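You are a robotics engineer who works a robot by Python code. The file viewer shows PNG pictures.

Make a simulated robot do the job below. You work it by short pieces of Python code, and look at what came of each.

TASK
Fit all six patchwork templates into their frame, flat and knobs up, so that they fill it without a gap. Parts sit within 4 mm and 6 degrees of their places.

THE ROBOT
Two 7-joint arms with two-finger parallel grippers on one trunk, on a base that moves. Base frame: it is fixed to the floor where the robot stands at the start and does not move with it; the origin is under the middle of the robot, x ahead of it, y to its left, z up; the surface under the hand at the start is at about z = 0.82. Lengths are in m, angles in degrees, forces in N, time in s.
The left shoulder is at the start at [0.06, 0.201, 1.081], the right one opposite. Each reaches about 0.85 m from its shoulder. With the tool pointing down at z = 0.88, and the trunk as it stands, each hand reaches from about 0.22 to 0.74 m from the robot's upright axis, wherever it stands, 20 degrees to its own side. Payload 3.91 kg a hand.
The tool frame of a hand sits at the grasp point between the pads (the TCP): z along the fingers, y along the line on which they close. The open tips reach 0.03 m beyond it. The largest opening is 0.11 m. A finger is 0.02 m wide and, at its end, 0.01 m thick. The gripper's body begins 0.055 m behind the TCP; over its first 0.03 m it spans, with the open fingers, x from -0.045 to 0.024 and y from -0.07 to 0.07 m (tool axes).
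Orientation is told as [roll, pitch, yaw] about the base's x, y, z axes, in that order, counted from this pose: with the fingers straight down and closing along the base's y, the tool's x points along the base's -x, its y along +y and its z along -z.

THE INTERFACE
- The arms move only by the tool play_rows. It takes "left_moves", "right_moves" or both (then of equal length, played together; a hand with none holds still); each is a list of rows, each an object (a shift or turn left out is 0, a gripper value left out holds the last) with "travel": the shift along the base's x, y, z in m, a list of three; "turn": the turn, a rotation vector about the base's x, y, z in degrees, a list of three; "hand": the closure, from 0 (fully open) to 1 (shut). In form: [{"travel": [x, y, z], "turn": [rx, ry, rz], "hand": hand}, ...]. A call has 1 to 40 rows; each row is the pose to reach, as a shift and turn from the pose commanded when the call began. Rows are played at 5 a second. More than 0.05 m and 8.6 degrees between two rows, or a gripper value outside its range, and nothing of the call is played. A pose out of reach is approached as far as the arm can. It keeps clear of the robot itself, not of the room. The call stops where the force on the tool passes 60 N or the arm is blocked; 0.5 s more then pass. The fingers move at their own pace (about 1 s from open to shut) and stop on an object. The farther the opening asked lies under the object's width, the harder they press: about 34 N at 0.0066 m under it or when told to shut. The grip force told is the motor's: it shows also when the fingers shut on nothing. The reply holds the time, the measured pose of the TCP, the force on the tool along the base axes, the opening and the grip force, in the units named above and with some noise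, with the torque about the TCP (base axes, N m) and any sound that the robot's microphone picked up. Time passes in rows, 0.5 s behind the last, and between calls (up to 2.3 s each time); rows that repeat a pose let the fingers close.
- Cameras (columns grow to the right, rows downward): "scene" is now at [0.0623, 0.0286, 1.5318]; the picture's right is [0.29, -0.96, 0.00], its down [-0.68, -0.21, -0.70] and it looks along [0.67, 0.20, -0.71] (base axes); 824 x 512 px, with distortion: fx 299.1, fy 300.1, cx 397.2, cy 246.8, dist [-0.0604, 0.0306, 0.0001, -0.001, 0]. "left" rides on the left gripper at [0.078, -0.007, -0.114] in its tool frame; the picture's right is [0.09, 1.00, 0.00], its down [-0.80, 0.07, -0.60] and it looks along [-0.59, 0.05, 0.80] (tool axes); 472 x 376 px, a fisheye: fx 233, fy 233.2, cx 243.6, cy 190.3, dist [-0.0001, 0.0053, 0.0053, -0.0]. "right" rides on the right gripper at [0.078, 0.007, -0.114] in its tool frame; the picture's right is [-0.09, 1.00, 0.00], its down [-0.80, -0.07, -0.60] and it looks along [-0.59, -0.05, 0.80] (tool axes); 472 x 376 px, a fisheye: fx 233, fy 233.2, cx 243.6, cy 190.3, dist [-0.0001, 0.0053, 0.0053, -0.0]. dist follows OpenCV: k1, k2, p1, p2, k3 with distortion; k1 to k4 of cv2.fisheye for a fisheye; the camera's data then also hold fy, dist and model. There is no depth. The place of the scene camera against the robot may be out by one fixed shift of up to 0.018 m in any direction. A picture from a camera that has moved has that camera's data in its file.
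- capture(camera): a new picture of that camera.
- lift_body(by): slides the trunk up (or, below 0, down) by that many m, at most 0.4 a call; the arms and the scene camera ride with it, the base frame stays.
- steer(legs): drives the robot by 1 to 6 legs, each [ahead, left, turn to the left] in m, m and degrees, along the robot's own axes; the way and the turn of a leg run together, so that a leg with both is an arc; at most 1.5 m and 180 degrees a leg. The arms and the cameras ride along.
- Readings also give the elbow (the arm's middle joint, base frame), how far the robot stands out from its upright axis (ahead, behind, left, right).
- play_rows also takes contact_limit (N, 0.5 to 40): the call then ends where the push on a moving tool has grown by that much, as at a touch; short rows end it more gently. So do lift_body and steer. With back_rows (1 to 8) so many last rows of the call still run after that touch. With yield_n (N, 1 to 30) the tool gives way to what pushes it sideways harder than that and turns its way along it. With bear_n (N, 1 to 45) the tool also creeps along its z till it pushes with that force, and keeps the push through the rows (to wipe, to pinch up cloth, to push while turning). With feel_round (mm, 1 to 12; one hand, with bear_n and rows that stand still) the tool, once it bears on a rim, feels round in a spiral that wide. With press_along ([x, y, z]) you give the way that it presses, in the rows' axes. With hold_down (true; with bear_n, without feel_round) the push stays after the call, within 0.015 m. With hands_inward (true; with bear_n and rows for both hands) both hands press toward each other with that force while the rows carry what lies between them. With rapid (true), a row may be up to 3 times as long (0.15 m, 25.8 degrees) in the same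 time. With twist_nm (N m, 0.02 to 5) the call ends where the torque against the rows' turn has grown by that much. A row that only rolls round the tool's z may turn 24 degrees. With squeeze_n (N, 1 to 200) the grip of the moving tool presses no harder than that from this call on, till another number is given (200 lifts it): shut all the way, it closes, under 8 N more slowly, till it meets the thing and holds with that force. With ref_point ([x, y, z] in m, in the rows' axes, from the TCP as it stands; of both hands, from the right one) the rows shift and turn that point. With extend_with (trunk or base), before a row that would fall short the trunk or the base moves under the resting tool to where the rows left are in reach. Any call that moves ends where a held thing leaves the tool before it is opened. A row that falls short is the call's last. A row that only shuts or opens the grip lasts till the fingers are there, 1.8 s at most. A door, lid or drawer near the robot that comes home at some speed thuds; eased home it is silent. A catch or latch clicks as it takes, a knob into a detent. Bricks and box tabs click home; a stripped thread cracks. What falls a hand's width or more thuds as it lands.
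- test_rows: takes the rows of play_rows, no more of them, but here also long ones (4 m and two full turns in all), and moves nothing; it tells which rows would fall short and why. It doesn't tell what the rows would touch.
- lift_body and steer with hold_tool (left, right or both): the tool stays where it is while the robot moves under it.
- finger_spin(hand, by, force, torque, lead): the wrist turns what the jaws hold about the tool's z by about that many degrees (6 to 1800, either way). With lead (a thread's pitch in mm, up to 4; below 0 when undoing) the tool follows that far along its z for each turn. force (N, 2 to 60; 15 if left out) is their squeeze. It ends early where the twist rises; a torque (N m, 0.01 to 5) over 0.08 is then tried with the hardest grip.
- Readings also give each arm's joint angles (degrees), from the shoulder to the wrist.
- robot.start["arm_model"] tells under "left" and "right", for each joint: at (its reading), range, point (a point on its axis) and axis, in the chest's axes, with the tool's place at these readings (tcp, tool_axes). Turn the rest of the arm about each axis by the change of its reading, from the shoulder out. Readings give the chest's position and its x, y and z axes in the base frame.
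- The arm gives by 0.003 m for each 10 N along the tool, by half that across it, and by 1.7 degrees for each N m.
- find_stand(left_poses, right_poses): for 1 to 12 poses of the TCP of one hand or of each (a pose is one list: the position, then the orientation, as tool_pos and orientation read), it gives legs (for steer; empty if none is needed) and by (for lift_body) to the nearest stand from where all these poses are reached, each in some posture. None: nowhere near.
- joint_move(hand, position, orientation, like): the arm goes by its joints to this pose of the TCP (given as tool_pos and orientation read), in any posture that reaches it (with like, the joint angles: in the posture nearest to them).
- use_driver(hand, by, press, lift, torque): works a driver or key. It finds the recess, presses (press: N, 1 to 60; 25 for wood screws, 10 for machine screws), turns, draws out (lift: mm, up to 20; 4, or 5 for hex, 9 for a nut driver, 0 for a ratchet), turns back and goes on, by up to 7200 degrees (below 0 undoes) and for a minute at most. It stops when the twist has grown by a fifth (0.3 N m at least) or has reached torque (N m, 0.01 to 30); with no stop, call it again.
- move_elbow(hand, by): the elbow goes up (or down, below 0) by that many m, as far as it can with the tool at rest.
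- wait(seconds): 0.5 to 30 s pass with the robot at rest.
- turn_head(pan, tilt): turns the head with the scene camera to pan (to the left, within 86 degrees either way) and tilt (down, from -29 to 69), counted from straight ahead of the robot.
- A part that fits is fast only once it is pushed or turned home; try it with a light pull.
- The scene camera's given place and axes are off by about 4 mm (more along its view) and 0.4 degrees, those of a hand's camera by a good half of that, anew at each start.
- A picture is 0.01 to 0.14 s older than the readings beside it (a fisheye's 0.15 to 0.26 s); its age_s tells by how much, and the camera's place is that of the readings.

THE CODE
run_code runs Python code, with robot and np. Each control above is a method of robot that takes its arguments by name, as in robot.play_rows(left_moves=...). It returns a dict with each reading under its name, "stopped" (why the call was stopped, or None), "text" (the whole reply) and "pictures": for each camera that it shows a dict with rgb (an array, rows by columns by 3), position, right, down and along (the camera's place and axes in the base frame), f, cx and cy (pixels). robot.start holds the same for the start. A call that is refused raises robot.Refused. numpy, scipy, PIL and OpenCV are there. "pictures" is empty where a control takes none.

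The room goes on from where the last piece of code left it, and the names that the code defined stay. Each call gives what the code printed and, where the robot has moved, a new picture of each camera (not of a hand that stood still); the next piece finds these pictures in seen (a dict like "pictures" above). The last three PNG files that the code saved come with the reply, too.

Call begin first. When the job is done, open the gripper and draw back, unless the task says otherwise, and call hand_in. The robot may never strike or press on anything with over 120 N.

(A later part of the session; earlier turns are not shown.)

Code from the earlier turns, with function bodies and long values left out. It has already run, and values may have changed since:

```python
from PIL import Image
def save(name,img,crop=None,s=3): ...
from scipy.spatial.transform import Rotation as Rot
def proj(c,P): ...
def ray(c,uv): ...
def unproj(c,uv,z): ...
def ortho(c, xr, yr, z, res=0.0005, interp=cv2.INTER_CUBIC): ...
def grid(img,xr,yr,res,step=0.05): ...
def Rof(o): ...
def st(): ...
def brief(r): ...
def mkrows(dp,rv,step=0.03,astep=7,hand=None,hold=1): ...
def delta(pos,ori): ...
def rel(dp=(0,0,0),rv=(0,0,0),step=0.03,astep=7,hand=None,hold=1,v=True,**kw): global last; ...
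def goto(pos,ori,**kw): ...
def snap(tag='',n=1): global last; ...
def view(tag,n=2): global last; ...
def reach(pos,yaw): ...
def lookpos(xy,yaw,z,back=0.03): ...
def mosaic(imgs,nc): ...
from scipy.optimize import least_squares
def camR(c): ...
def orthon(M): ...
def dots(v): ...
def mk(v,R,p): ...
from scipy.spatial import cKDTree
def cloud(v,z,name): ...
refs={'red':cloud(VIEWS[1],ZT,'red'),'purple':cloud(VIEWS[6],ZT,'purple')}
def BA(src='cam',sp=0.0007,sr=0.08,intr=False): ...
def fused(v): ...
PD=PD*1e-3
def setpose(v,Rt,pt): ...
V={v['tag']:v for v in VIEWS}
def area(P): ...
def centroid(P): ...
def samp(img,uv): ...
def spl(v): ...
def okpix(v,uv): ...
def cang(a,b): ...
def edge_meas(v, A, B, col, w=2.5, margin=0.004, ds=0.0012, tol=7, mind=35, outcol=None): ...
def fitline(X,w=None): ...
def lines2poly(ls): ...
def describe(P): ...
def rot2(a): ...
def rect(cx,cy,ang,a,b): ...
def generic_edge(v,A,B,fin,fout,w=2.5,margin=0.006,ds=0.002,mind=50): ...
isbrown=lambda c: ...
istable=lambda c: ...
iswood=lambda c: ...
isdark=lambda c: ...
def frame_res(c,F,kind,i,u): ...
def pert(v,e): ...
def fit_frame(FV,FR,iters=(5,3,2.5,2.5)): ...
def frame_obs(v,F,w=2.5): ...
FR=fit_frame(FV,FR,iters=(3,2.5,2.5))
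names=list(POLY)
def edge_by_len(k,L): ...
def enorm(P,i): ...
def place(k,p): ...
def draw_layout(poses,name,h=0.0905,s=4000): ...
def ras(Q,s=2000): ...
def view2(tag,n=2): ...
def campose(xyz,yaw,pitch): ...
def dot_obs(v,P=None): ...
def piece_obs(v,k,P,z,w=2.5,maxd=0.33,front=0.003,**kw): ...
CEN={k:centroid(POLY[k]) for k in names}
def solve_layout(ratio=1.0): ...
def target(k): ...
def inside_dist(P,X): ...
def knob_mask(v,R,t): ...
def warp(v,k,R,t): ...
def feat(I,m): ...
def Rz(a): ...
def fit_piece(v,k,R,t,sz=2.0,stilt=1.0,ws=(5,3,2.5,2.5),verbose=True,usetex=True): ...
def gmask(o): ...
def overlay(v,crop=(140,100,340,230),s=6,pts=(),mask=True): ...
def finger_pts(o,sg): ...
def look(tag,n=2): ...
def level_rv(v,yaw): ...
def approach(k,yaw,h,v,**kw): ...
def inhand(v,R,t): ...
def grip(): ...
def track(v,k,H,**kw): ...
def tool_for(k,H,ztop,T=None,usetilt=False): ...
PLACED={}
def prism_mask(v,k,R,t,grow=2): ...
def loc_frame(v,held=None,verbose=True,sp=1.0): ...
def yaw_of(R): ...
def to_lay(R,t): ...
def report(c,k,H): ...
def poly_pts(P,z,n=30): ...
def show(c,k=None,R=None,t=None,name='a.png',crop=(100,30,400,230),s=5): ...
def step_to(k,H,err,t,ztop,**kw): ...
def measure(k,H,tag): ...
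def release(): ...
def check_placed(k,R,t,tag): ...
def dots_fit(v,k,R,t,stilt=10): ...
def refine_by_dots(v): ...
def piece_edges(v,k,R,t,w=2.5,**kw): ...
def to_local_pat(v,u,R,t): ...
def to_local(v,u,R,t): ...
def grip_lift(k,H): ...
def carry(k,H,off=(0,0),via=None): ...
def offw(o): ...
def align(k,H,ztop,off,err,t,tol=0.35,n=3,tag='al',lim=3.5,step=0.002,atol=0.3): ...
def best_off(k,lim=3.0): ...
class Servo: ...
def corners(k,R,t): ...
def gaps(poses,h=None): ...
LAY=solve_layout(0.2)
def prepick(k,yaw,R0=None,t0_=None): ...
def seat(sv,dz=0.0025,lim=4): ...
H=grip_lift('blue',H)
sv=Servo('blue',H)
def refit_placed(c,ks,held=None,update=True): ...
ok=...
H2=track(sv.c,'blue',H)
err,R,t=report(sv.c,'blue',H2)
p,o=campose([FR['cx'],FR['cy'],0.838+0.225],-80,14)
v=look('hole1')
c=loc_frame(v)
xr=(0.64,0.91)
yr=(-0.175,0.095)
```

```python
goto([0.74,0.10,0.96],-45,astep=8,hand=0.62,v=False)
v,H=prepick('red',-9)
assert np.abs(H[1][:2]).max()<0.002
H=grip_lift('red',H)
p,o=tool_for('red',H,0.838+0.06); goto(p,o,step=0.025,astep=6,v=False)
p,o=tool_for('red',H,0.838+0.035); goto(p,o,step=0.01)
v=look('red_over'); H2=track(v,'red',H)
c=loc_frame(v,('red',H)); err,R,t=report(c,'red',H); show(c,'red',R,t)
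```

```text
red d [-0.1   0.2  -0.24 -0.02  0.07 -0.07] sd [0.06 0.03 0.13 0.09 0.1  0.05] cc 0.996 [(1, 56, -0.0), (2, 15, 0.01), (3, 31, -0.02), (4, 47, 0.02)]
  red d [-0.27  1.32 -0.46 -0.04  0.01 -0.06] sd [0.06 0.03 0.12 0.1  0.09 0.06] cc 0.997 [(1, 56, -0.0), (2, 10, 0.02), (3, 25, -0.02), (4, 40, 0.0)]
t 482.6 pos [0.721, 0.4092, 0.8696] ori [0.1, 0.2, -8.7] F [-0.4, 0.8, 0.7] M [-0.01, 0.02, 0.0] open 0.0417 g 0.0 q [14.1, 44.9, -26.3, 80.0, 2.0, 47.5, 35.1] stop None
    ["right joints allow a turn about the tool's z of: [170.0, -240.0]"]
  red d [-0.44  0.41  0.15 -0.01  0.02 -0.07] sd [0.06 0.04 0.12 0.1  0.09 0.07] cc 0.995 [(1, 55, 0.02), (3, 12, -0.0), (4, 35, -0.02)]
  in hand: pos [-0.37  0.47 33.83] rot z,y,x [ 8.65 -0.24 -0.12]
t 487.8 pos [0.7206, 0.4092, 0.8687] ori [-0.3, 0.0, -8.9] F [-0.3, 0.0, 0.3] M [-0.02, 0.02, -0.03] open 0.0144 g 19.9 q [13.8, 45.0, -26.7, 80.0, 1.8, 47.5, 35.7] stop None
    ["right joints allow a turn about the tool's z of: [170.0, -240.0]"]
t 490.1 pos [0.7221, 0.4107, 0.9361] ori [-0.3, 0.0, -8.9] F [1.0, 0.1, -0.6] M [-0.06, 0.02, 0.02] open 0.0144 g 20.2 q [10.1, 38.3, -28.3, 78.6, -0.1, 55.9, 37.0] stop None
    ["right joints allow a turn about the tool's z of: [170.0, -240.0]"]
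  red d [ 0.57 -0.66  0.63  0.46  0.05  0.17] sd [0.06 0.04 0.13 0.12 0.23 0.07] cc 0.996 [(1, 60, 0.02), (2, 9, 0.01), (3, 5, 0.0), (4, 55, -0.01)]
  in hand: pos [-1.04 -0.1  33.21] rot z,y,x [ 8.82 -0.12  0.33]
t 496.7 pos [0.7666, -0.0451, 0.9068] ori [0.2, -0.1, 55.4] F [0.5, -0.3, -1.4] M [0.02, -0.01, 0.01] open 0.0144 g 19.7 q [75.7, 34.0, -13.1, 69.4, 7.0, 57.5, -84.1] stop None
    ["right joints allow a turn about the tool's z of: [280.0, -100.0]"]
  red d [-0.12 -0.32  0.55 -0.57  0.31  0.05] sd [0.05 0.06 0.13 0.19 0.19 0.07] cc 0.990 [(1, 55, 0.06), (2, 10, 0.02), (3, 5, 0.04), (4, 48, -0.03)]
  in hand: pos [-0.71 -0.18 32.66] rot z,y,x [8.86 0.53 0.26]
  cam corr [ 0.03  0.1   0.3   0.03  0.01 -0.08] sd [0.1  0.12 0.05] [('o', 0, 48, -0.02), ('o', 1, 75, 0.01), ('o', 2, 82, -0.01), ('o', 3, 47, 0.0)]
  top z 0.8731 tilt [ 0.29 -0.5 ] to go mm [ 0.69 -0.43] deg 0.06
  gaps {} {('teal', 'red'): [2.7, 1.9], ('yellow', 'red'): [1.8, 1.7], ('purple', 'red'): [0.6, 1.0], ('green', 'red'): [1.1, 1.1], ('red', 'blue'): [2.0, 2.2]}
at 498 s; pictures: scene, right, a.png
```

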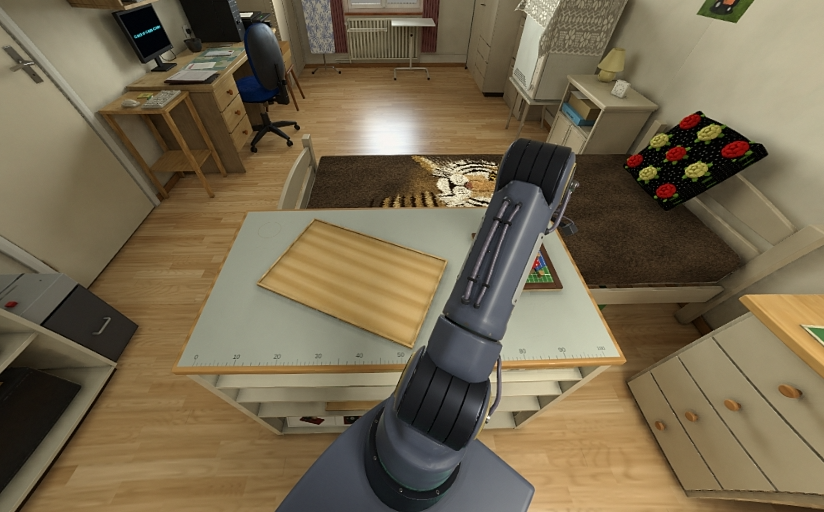

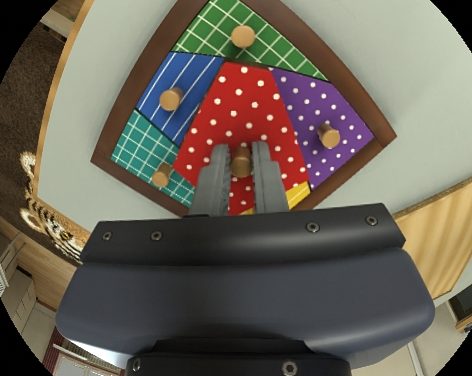

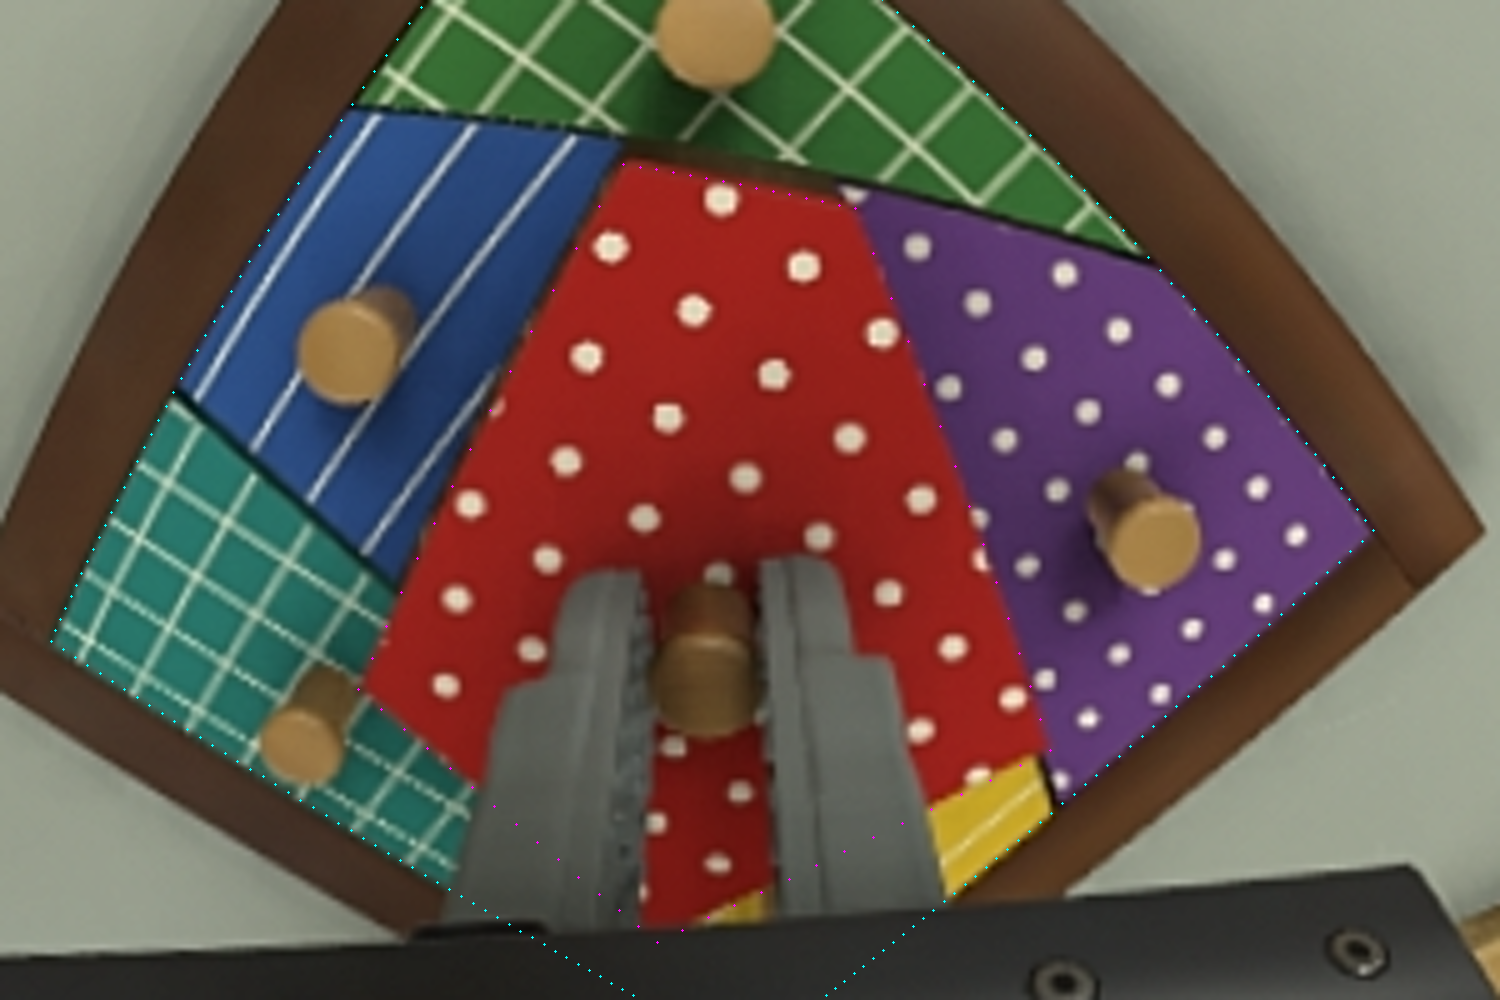

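```python
def dots_pose(v,k,R,t,stilt=10,sz=10):
    uv=np.array([x[1:] for x in dots(v) if x[0]==k]); uv=uv[okpix(v,uv)]
    L=(PD[:len(refs['red'])] if k=='red' else PD[len(refs['red']):])-CEN[k]
    dd,j=cKDTree(L).query(to_local_pat(v,uv,R,t)); m=dd<0.002
    X=np.c_[L[j[m]],np.zeros(m.sum())]; uv=uv[m]
    P=lambda x:(Rot.from_rotvec(x[3:],degrees=True).as_matrix()@R,t+x[:3]*1e-3)
    def res(x):
        R_,t_=P(x); return np.r_[((proj(v,X@R_.T+t_)-uv)/0.06).ravel(),x[3:5]/stilt,x[2]/sz]
    s=least_squares(res,np.zeros(6),loss='soft_l1',f_scale=2)
    print('  dots',k,len(X),s.x.round(2),'sd',np.sqrt(np.diag(np.linalg.inv(s.jac.T@s.jac))).round(2),'rms',(s.fun[:-3].std()*0.06).round(3))
    return P(s.x)
for tag in ['red_up','red_over']:
    v=V[tag]; Hd=inhand(v,*dots_pose(v,'red',v['Rt']@H[0],v['pt']+v['Rt']@H[1]))
H=Hd
c=loc_frame(V['red_over'],('red',H))
dots_pose(c,'purple',*PLACED['purple'])
refit_placed(c,['purple','green','teal','blue'],('red',H),update=False)
err,R,t=report(c,'red',H)
```

```text
dots red 18 [ 0.01  0.   -0.12 -0.12  0.22  0.03] sd [0.03 0.01 0.06 0.07 0.07 0.02] rms 0.038
  in hand: pos [-1.05 -0.1  33.33] rot z,y,x [8.84 0.08 0.18]
  dots red 18 [-0.01 -0.01 -0.11 -0.25  0.07  0.02] sd [0.02 0.02 0.06 0.07 0.07 0.02] rms 0.038
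  in hand: pos [-1.02 -0.1  33.32] rot z,y,x [8.84 0.13 0.25]
  cam corr [ 0.03  0.1   0.3   0.03  0.01 -0.08] sd [0.1  0.12 0.05] [('o', 0, 48, -0.02), ('o', 1, 75, 0.01), ('o', 2, 82, -0.01), ('o', 3, 47, 0.0)]
  dots purple 19 [ 0.18 -0.06  0.44 -0.18 -0.06  0.13] sd [0.02 0.08 0.16 0.12 0.1  0.03] rms 0.048
  purple d [ 0.23  0.06 -0.04 -0.    0.01  0.  ] sd [0.05 0.11 0.15 0.05 0.05 0.08] cc 0.995 [(0, 31, -0.02), (3, 56, -0.02)]
    purple moved [0.23 0.06 0.23] 0.00 {3: [0.3, -0.3], 0: [0.5, 0.1]}
  green d [ 0.28  0.04 -0.04 -0.   -0.    0.05] sd [0.07 0.07 0.19 0.05 0.05 0.15] cc 0.994 []
    green moved [ 0.28  0.04 -0.04] 0.05 {2: [1.0, 1.2], 0: [0.3, 0.5]}
  teal d [ 0.18  0.12 -0.04  0.01 -0.06 -0.15] sd [0.16 0.05 0.18 0.05 0.09 0.1 ] cc 0.969 [(0, 23, -0.12), (1, 36, 0.15)]
    teal moved [0.18 0.12 0.18] -0.15 {1: [-0.4, -0.0], 0: [-0.0, 0.3]}
  blue d [ 1.8   0.32 -0.69  0.01  0.   -0.07] sd [0.85 0.16 0.43 0.05 0.05 0.11] cc 0.985 [(2, 32, -0.12)]
    blue moved [ 1.8   0.32 -0.71] -0.07 {2: [-0.0, -0.2]}
  top z 0.8730 tilt [ 0.36 -0.25] to go mm [ 0.7  -0.42] deg 0.04
  gaps {} {('teal', 'red'): [2.7, 2.0], ('yellow', 'red'): [1.8, 1.7], ('purple', 'red'): [0.6, 1.1], ('green', 'red'): [1.1, 1.1], ('red', 'blue'): [2.0, 2.2]}
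at 498 s; pictures: none, as the robot has not moved
```

```python
for k in PLACED:
    R_,t_=PLACED[k]; PLACED[k]=(R_,t_+[0.0002,0.00007,0])
ps={j:to_lay(*PLACED[j]) for j in PLACED}
def g(d):
    p=dict(ps); p['red']=LAY['red']+np.r_[d[:2]*1e-3,d[2]]; return np.concatenate([b for a,b in gaps(p)[1].items() if 'red' in a])
g0=g(np.zeros(3)); J=np.stack([g(np.eye(3)[i]*0.1)*10-g0*10 for i in range(3)],1)
s=least_squares(lambda d:np.exp(-(g0+J@d)/0.6),np.zeros(3)); print(s.x.round(2),g(s.x).round(2))
LAY['red']=LAY['red']+np.r_[s.x[:2]*1e-3,s.x[2]]
sv=Servo('red',H); sv.obs()
for z in (0.860,0.853,0.849):
    ok=sv.move([0,0],z,step=0.003)
    if not ok: break
Hd=inhand(sv.c,*dots_pose(sv.c,'red',sv.R,sv.t)); dots_pose(sv.c,'purple',*PLACED['purple'],stilt=0.05); show(sv.c,'red',sv.R,sv.t)
```

```text
[-0.36  0.37  0.11] [1.86 1.28 1.71 1.8  1.31 1.96 1.66 1.76 1.73 1.73]
  top z 0.8730 tilt [ 0.37 -0.25] to go mm [ 1.01 -0.01] deg 0.14
  gaps {} {('teal', 'red'): [2.9, 2.2], ('yellow', 'red'): [1.9, 1.8], ('purple', 'red'): [0.4, 0.9], ('green', 'red'): [0.9, 0.9], ('red', 'blue'): [2.0, 2.2]}
   pos [-1.0100e+00  1.0000e-02  8.7302e+02 -1.4000e-01] F [ 0.   0.1 -0.8] aim [-1.0100e+00  1.0000e-02  8.7302e+02 -1.4000e-01]
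  top z 0.8597 tilt [ 0.37 -0.24] to go mm [-1.04 -0.79] deg 0.13
  gaps {} {('teal', 'red'): [0.9, 0.1], ('yellow', 'red'): [0.9, 0.8], ('purple', 'red'): [2.2, 2.6], ('green', 'red'): [3.0, 3.0], ('red', 'blue'): [2.0, 2.2]}
   pos [ 1.0400e+00  7.9000e-01  8.5971e+02 -1.3000e-01] F [ 0.5  0.9 -0.5] aim [ 5.2000e-01  4.0000e-01  8.5985e+02 -7.0000e-02]
  top z 0.8531 tilt [ 0.39 -0.22] to go mm [-1.06  0.51] deg 0.11
  gaps {} {('teal', 'red'): [0.9, 0.2], ('yellow', 'red'): [2.2, 2.1], ('purple', 'red'): [2.5, 3.0], ('green', 'red'): [2.2, 2.2], ('red', 'blue'): [0.8, 1.0]}
   pos [ 1.0600e+00 -5.1000e-01  8.5314e+02 -1.1000e-01] F [ 0.6  0.  -1.3] aim [ 3.5000e-01 -1.7000e-01  8.5305e+02 -4.0000e-02]
  top z 0.8491 tilt [ 0.35 -0.26] to go mm [-0.8  -0.03] deg 0.13
  gaps {} {('teal', 'red'): [1.1, 0.4], ('yellow', 'red'): [1.7, 1.6], ('purple', 'red'): [2.2, 2.6], ('green', 'red'): [2.3, 2.4], ('red', 'blue'): [1.4, 1.6]}
   pos [ 8.0000e-01  3.0000e-02  8.4913e+02 -1.3000e-01] F [-0.4 -0.2 -0.5] aim [ 2.0000e-01  1.0000e-02  8.4903e+02 -3.0000e-02]
  dots red 18 [-0.  0. -0.  0.  0.  0.] sd [0.02 0.02 0.06 0.07 0.07 0.02] rms 0.037
  in hand: pos [-1.03 -0.1  33.32] rot z,y,x [8.84 0.13 0.25]
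  dots purple 19 [-0.12 -0.05  0.2  -0.01 -0.02  0.11] sd [0.01 0.05 0.08 0.04 0.05 0.02] rms 0.05
at 505 s; pictures: scene, right, a.png
```

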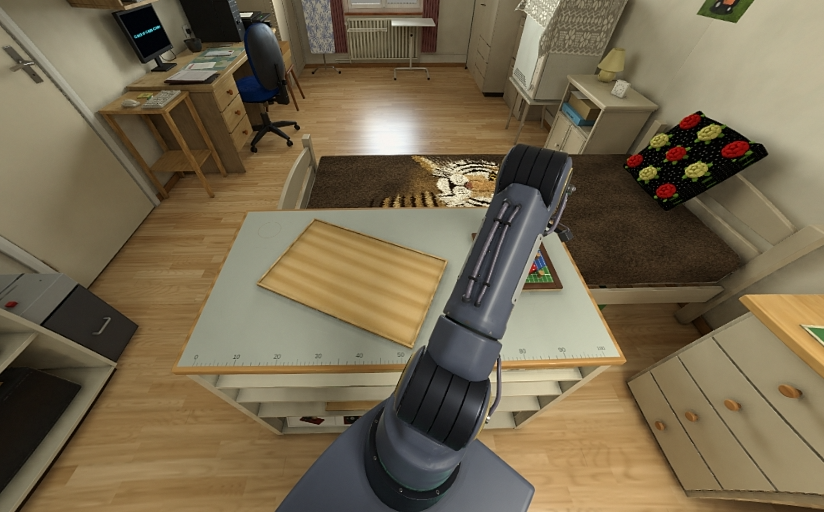

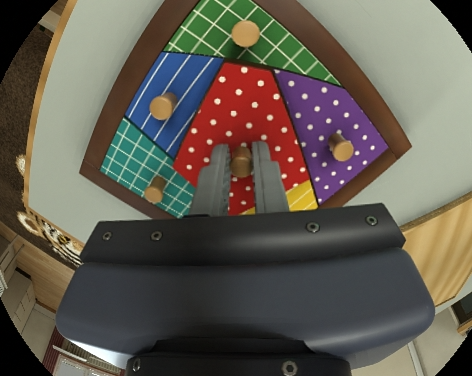

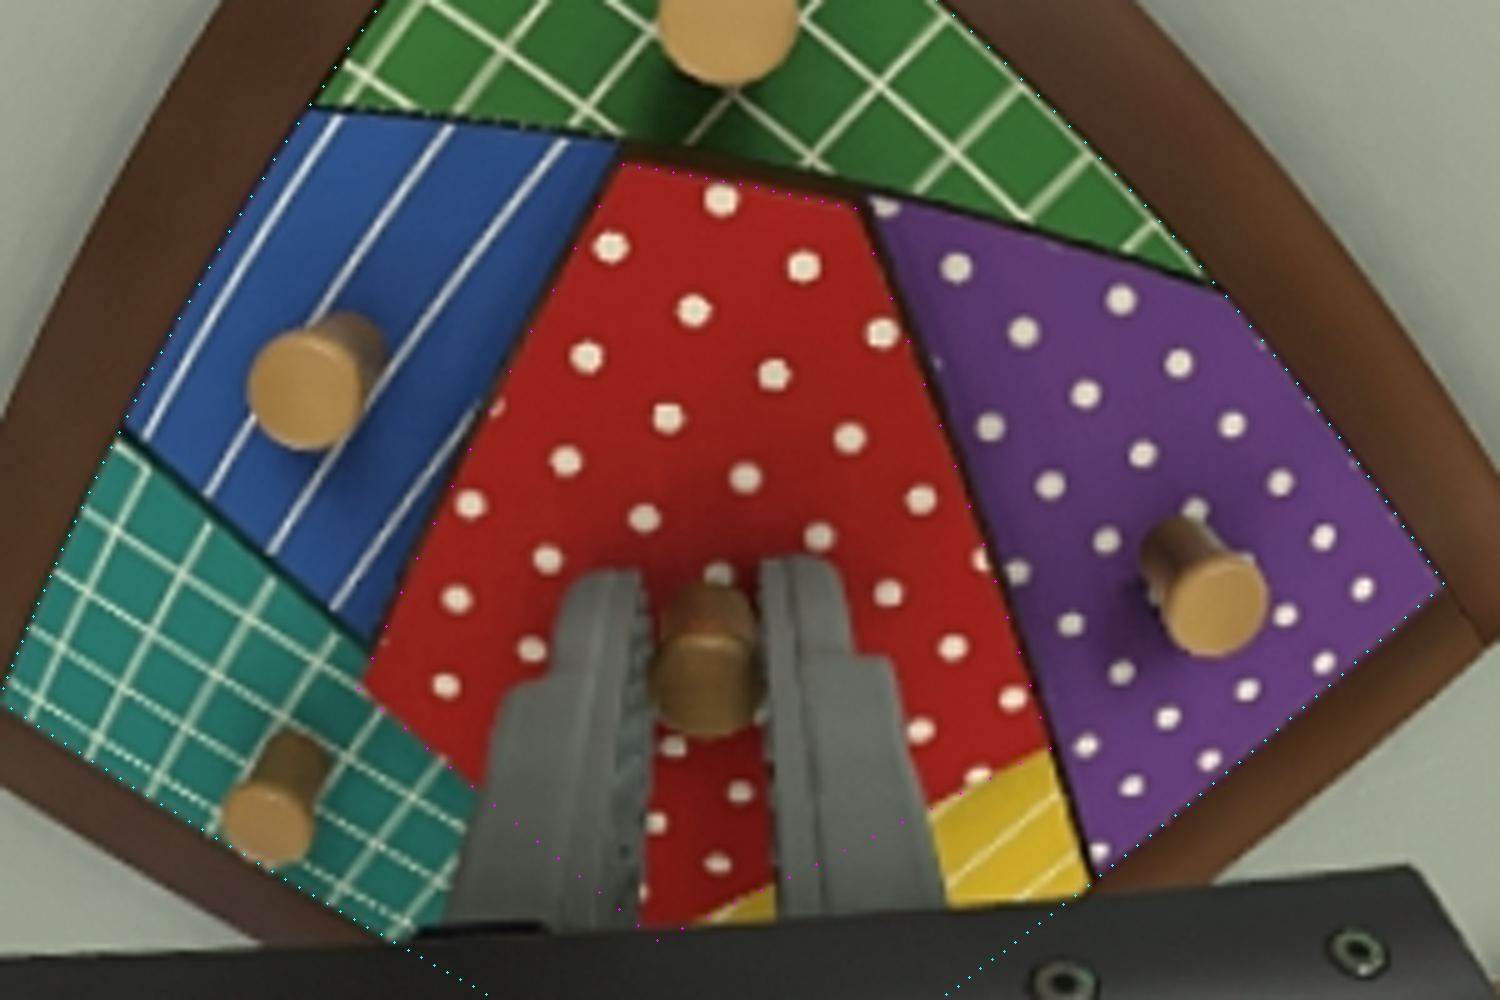

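```python
sv.d=sv.d[1:]
def mingap():
    p={j:to_lay(*PLACED[j]) for j in PLACED}; p['red']=to_lay(sv.R,sv.t)
    return min(b.min() for a,b in gaps(p)[1].items() if 'red' in a)
for i in range(4):
    ok=sv.move([-0.0001,0],0.8485,step=0.001)
    if not ok or mingap()>0.9: break
print('min gap',mingap())
if ok and mingap()>0.9:
    ok=sv.move([-0.0001,0],0.8440,step=0.0008,lim=2.5)
Hd=inhand(sv.c,*dots_pose(sv.c,'red',sv.R,sv.t)); show(sv.c,'red',sv.R,sv.t)
```

```text
top z 0.8487 tilt [ 0.4  -0.23] to go mm [0.23 0.21] deg 0.12
  gaps {} {('teal', 'red'): [2.2, 1.4], ('yellow', 'red'): [2.0, 2.0], ('purple', 'red'): [1.2, 1.7], ('green', 'red'): [1.4, 1.4], ('red', 'blue'): [1.5, 1.7]}
   pos [-2.3000e-01 -2.1000e-01  8.4872e+02 -1.2000e-01] F [-0.2  0.2  0.1] aim [-1.3000e-01 -5.0000e-02  8.4855e+02 -3.0000e-02]
min gap 1.2318442593364136
  top z 0.8433 tilt [ 0.37 -0.24] to go mm [ 0.41 -0.27] deg 0.15
  gaps {} {('teal', 'red'): [2.3, 1.6], ('yellow', 'red'): [1.6, 1.5], ('purple', 'red'): [0.9, 1.4], ('green', 'red'): [1.5, 1.6], ('red', 'blue'): [2.0, 2.3]}
   pos [-4.1000e-01  2.7000e-01  8.4329e+02 -1.5000e-01] F [ 0.  -0.4 -1.2] aim [-9.0000e-02 -7.0000e-02  8.4389e+02 -6.0000e-02]
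  dots red 18 [ 0.    0.01 -0.02  0.02 -0.01  0.  ] sd [0.02 0.02 0.06 0.07 0.07 0.02] rms 0.036
  in hand: pos [-1.04 -0.1  33.34] rot z,y,x [8.84 0.12 0.25]
at 509 s; pictures: scene, right, a.png
```

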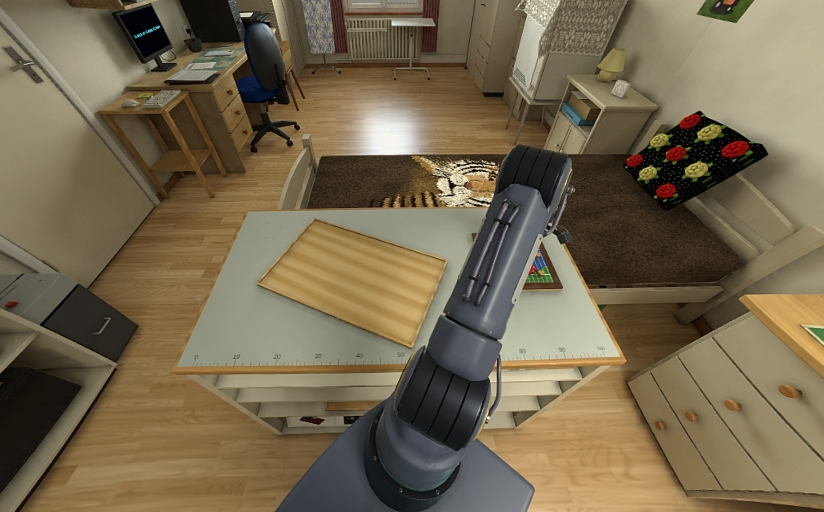

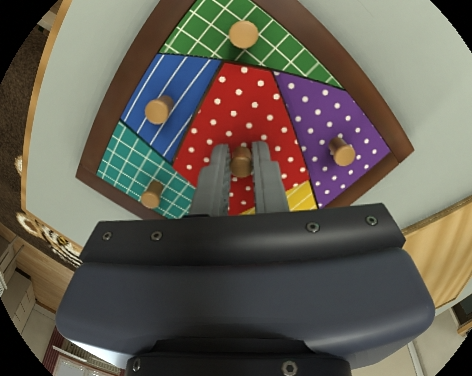

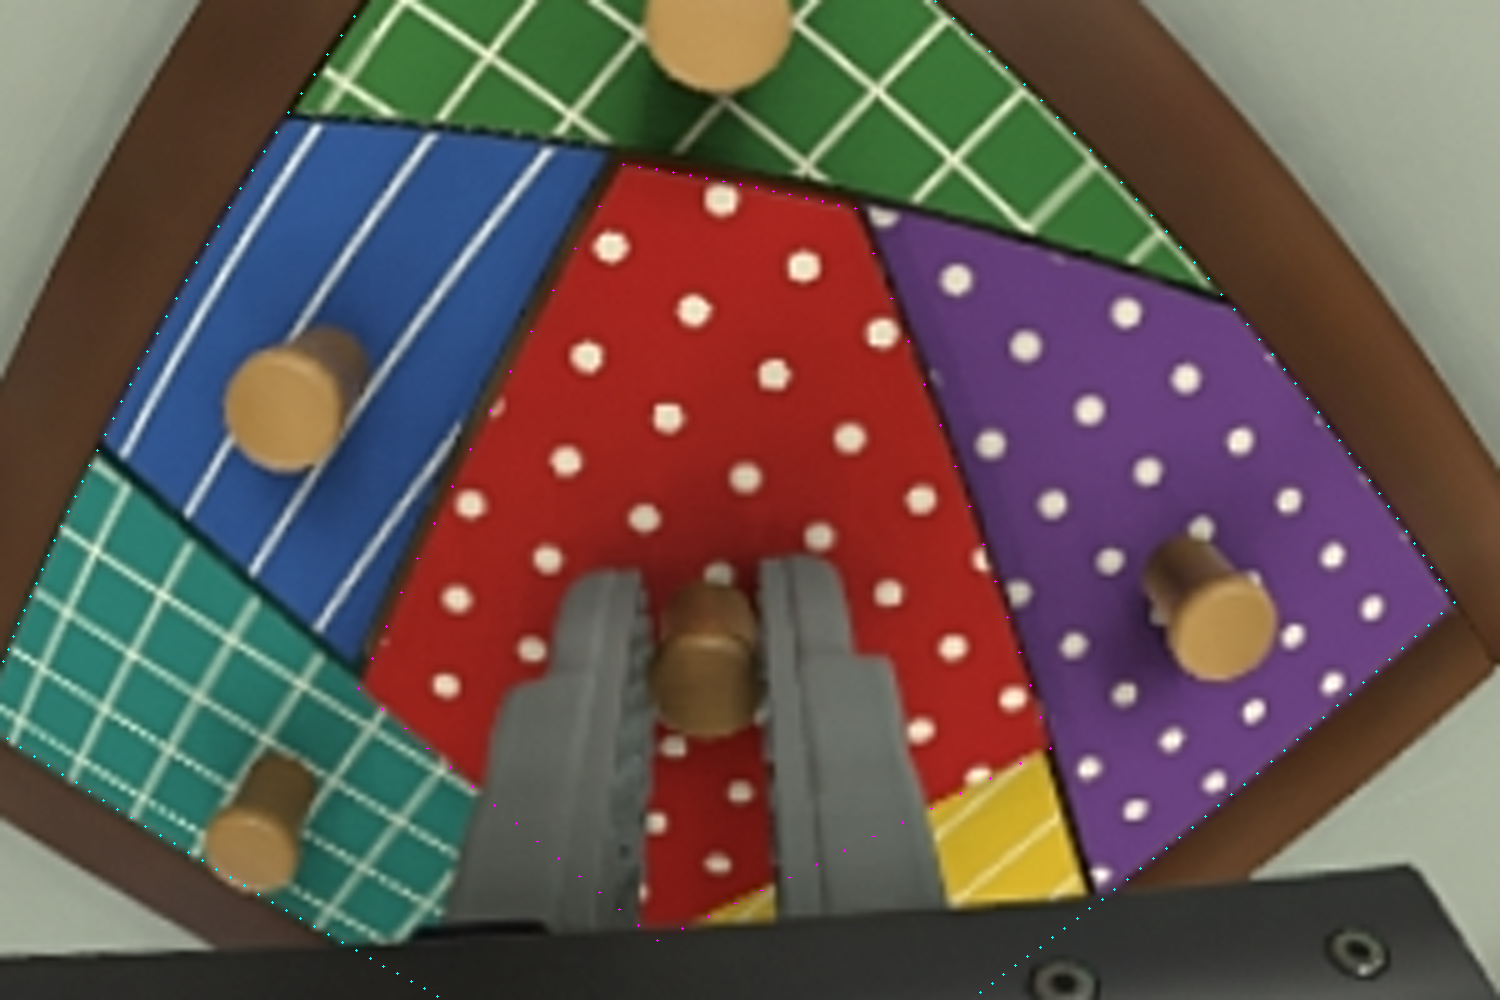

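```python
ok=sv.move([0,0],0.8402,step=0.001,lim=3)
seat(sv,0.003)
Hd=inhand(sv.c,*dots_pose(sv.c,'red',sv.R,sv.t))
if sv.t[2]<0.8394:
    release()
    c=check_placed('red',sv.R,sv.t,'r_done')
```

```text
top z 0.8395 tilt [ 0.45 -0.25] to go mm [-0.6  -0.17] deg -0.36
  gaps {} {('teal', 'red'): [1.1, 0.9], ('yellow', 'red'): [1.2, 1.8], ('purple', 'red'): [1.6, 2.8], ('green', 'red'): [2.2, 2.5], ('red', 'blue'): [1.9, 1.4]}
   pos [6.0000e-01 1.7000e-01 8.3952e+02 3.6000e-01] F [-0.1 -0.3 -1. ] aim [1.1e-01 1.2e-01 8.4e+02 7.0e-02]
  top z 0.8385 tilt [ 0.34 -0.25] to go mm [-0.38  0.04] deg -0.38
  gaps {} {('teal', 'red'): [1.3, 1.2], ('yellow', 'red'): [1.4, 2.0], ('purple', 'red'): [1.4, 2.6], ('green', 'red'): [1.9, 2.2], ('red', 'blue'): [1.8, 1.2]}
   pos [ 3.8000e-01 -4.0000e-02  8.3846e+02  3.8000e-01] F [0.9 1.5 3.2] aim [1.1e-01 1.2e-01 8.4e+02 7.0e-02]
  dots red 18 [ 0.1  -0.08  0.04 -0.29 -0.32  0.01] sd [0.02 0.02 0.06 0.07 0.07 0.02] rms 0.04
  in hand: pos [-1.01 -0.23 33.28] rot z,y,x [ 8.85  0.19 -0.18]
t 519.1 pos [0.7662, -0.0451, 0.9257] ori [0.3, -0.2, 55.9] F [-0.3, 0.5, -0.4] M [0.0, -0.01, 0.05] open 0.0375 g 0.0 q [75.5, 32.5, -13.1, 68.5, 6.4, 60.0, -84.2] stop None
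    ["right joints allow a turn about the tool's z of: [280.0, -100.0]"]
  cam corr [ 0.16  0.65 -0.42  0.02  0.03 -0.02] sd [0.12 0.13 0.05] [('o', 0, 45, -0.0), ('o', 1, 78, 0.0), ('o', 2, 83, -0.01), ('o', 3, 40, 0.02)]
  red d [-0.12 -0.49  1.14 -0.37  0.4   0.1 ] sd [0.07 0.1  0.3  0.32 0.37 0.09] cc 0.988 [(1, 6, 0.29), (4, 11, -0.03)]
  z 0.8397 tilt [0.4  0.37]
  red d [ 0.07  0.08  0.71 -0.01  0.01 -0.09] sd [0.06 0.08 0.25 0.05 0.05 0.08] cc 0.989 [(1, 10, 0.3), (4, 12, 0.01)]
  off target mm [ 0.32 -0.45] deg 0.39
  gaps {} {('teal', 'red'): [1.4, 1.2], ('yellow', 'red'): [1.8, 2.4], ('purple', 'red'): [1.5, 2.7], ('green', 'red'): [1.6, 1.9], ('red', 'blue'): [1.4, 0.8]}
at 520 s; pictures: scene, right
```

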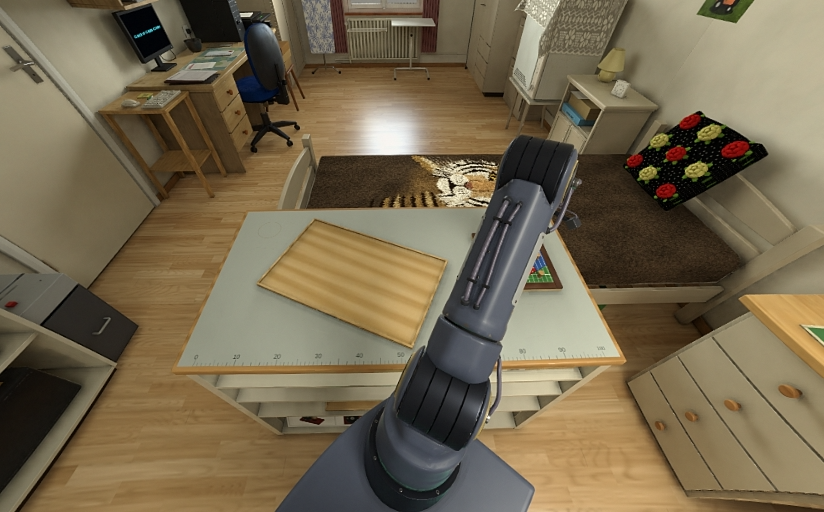

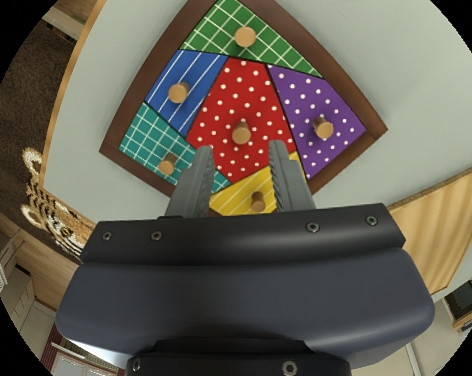

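```python
rel([0,0,0.03],hand=0.0,hold=5,v=False)
p,o=campose([FR['cx']-0.01,FR['cy'],0.838+0.25],10,10); print(p,reach(p,o))
goto(p,o,step=0.02,astep=6)
v=look('final1'); c=loc_frame(v)
NOM=solve_layout(0.5)
for k in names:
    cc=dict(c); m=c['mask'].copy()
    for j in PLACED:
        if j!=k: m|=knob_mask(c,*PLACED[j])
    cc['mask']=m; R,t=PLACED[k]
    R,t=fit_piece(cc,k,Rz(yaw_of(R)),np.r_[t[:2],0.8387],sz=2,stilt=2,verbose=False)
    d=to_lay(R,t)-NOM[k]
    print(k,'off %.1f mm, %.1f deg; top z %.4f; tilt %.1f'%(np.hypot(*d[:2])*1000,(d[2]+180)%360-180,t[2],np.degrees(np.hypot(*R[:2,2]))))
xr=(0.64,0.91);yr=(-0.175,0.095)
Image.fromarray(ortho(c,xr,yr,0.8382,0.00028)).save('a.png')
goto([0.66,-0.05,0.95],10,step=0.02)
v=look('final2'); save('b.png',v['rgb'],(150,110,340,215),7)
```

```text
[ 0.81817891 -0.03921524  0.9625705 ] every row is in reach
t 523.6 pos [0.8185, -0.0381, 0.9629] ori [0.0, 9.9, 9.8] F [0.3, 0.1, -0.1] M [-0.02, -0.02, -0.01] open 0.1099 g 0.0 q [70.4, 45.5, -22.8, 37.5, 8.7, 87.2, -33.9] stop None
    ["right joints allow a turn about the tool's z of: [210.0, -140.0]"]
  cam corr [ 0.08 -0.55 -0.41  0.04  0.01 -0.01] sd [0.18 0.2  0.1 ] [('o', 0, 81, 0.0), ('o', 2, 64, -0.0), ('o', 3, 94, -0.01)]
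gap 1.1359459521269768 rms 0.130264502390426
green off 0.6 mm, 0.1 deg; top z 0.8381; tilt 0.3
yellow off 0.5 mm, -0.2 deg; top z 0.8397; tilt 0.6
purple off 0.5 mm, -0.1 deg; top z 0.8382; tilt 0.5
red off 0.7 mm, 0.5 deg; top z 0.8381; tilt 0.2
teal off 1.0 mm, 0.5 deg; top z 0.8382; tilt 1.2
blue off 0.9 mm, -0.1 deg; top z 0.8385; tilt 0.8
t 526.8 pos [0.6585, -0.0503, 0.9508] ori [-0.2, 0.1, 10.2] F [-0.2, -0.1, 0.2] M [0.03, 0.02, 0.0] open 0.1099 g 0.0 q [71.5, 17.0, -23.5, 93.3, 9.8, 51.0, -48.3] stop None
    ["right joints allow a turn about the tool's z of: [260.0, -130.0]"]
at 528 s; pictures: scene, right, a.png, b.png
```

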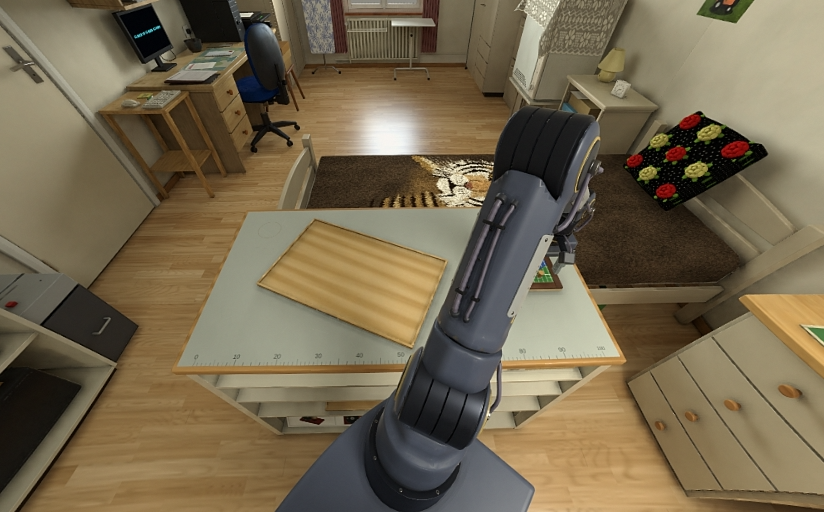

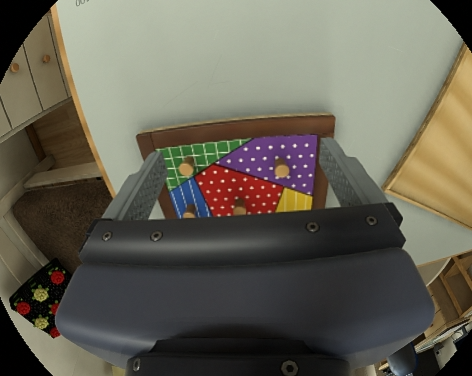

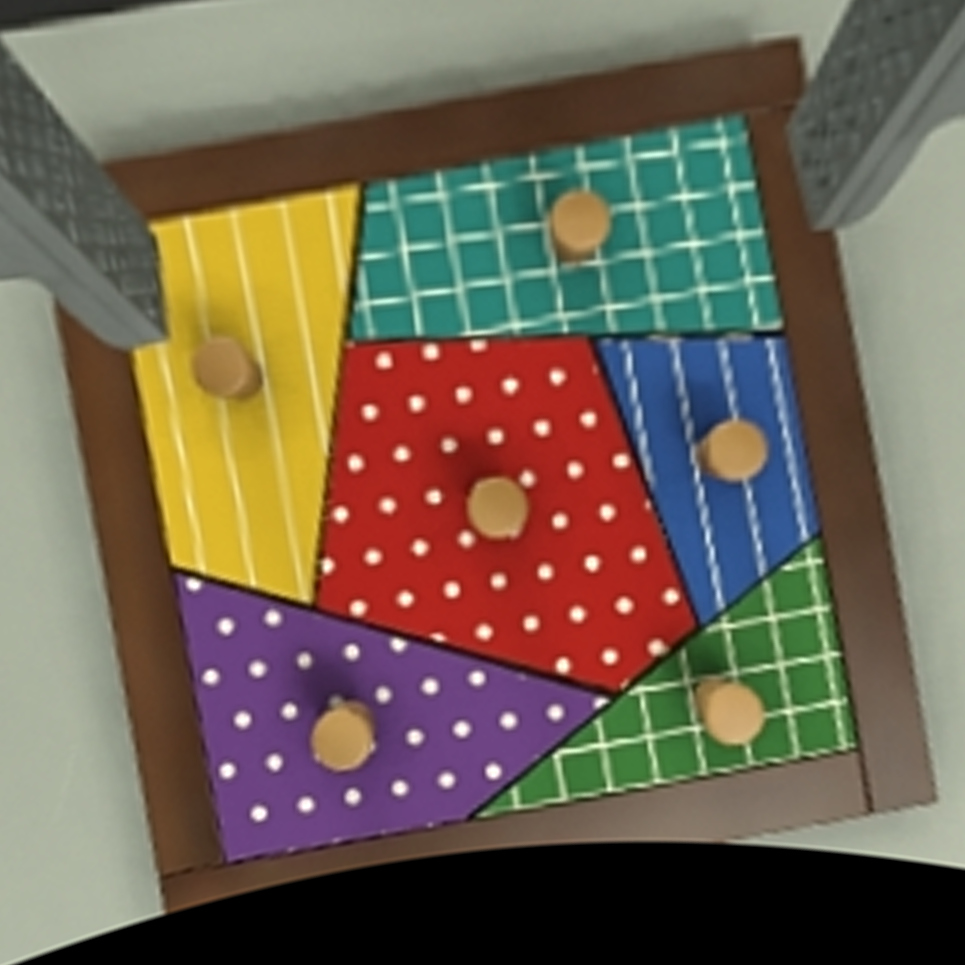

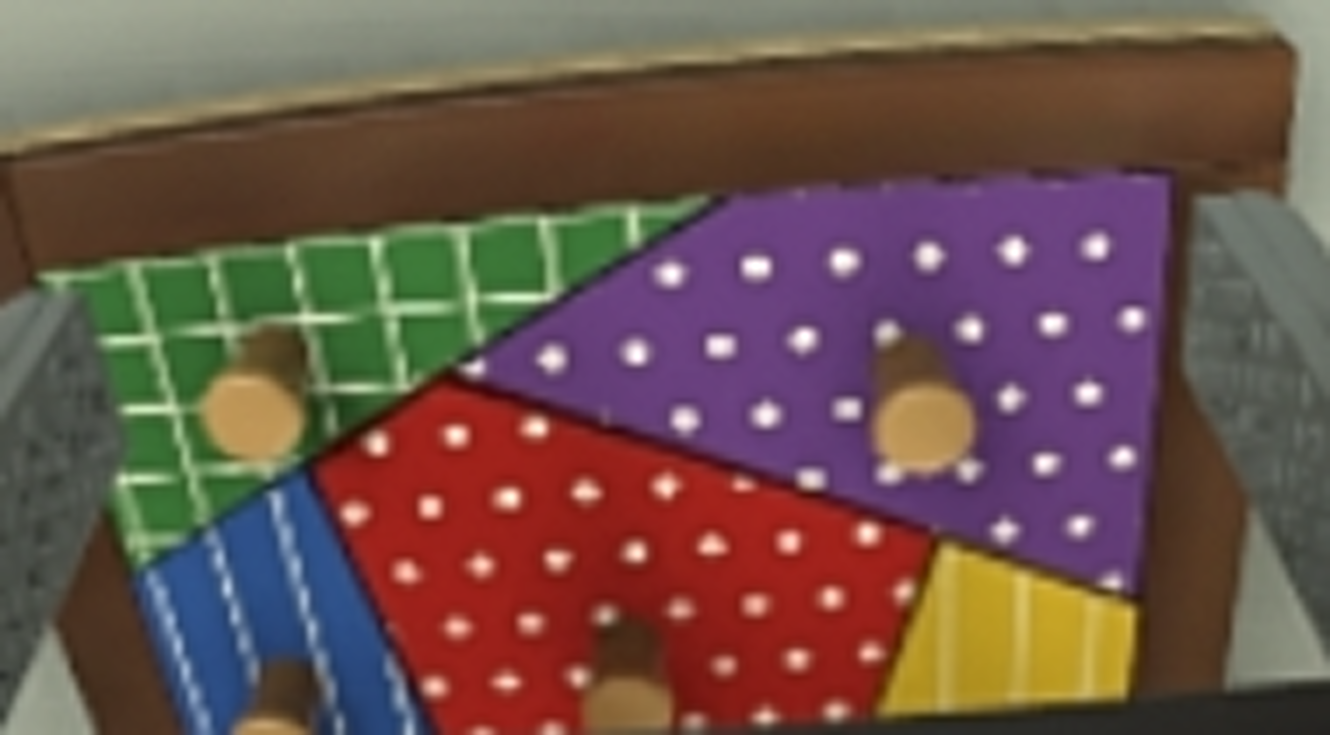

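```python
rel([0,0,0.10],step=0.025,v=False)
goto([0.50,0.42,1.09],30,step=0.03)
r=robot.wait(seconds=2)
S=robot.capture(camera='scene')['pictures']['scene']
save('a.png',S['rgb'],(440,205,600,315),7)
```

```text
t 533.7 pos [0.4991, 0.4185, 1.0919] ori [0.2, -0.3, 29.7] F [0.3, -0.5, 0.4] M [0.01, 0.0, -0.01] open 0.1099 g 0.2 q [26.2, 5.4, 30.6, 106.2, -24.0, 71.9, 42.1] stop None
    ["right joints allow a turn about the tool's z of: [130.0, -250.0]"]
at 536 s; pictures: scene, right, a.png
```

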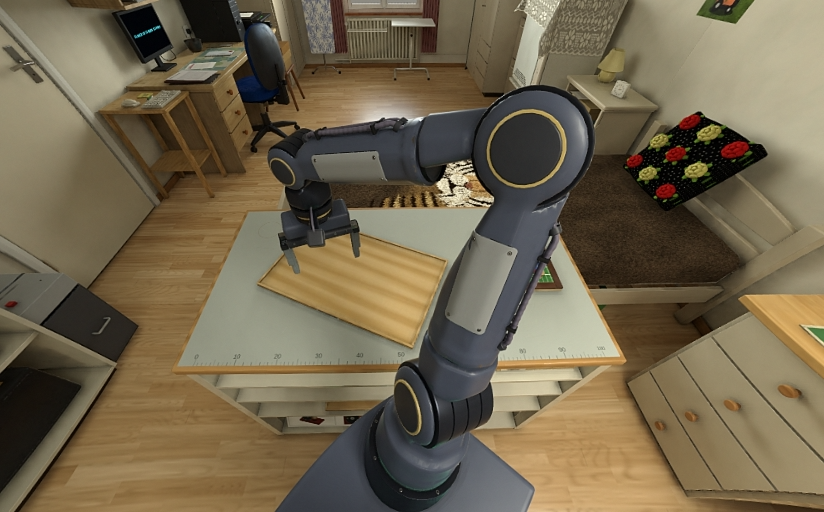

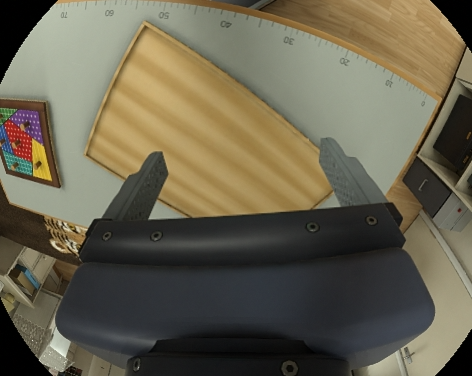

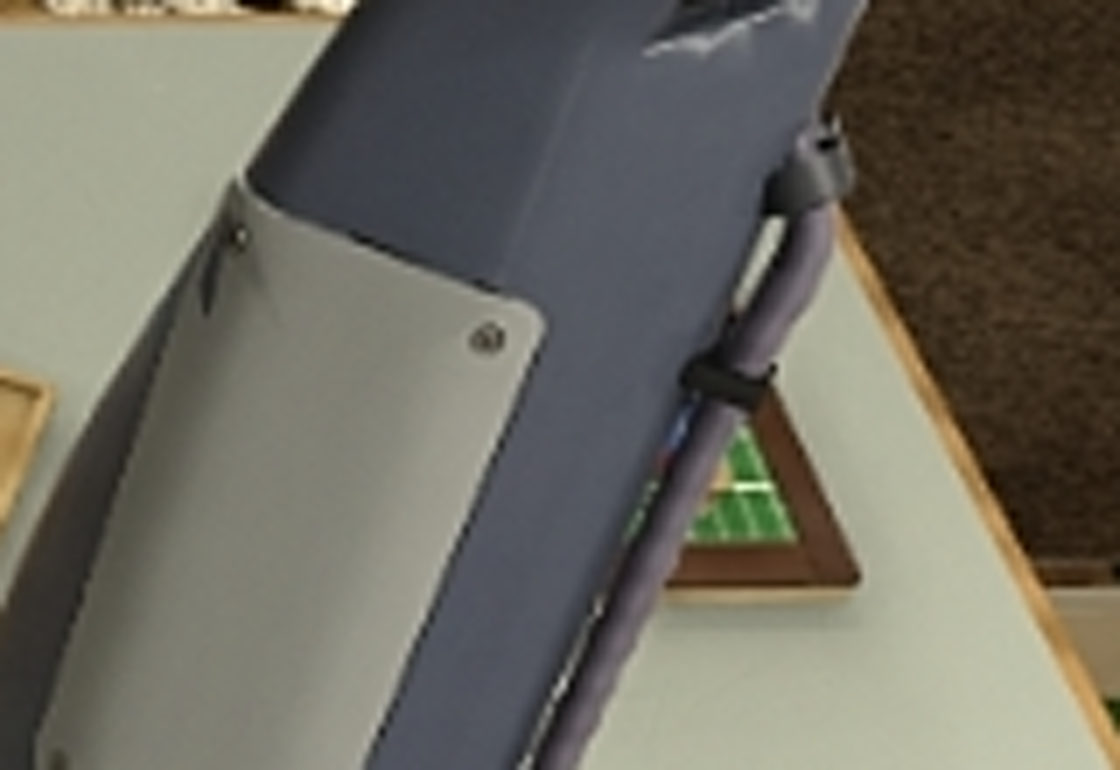

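Request:
hand_in()

```text
Handed in.
```

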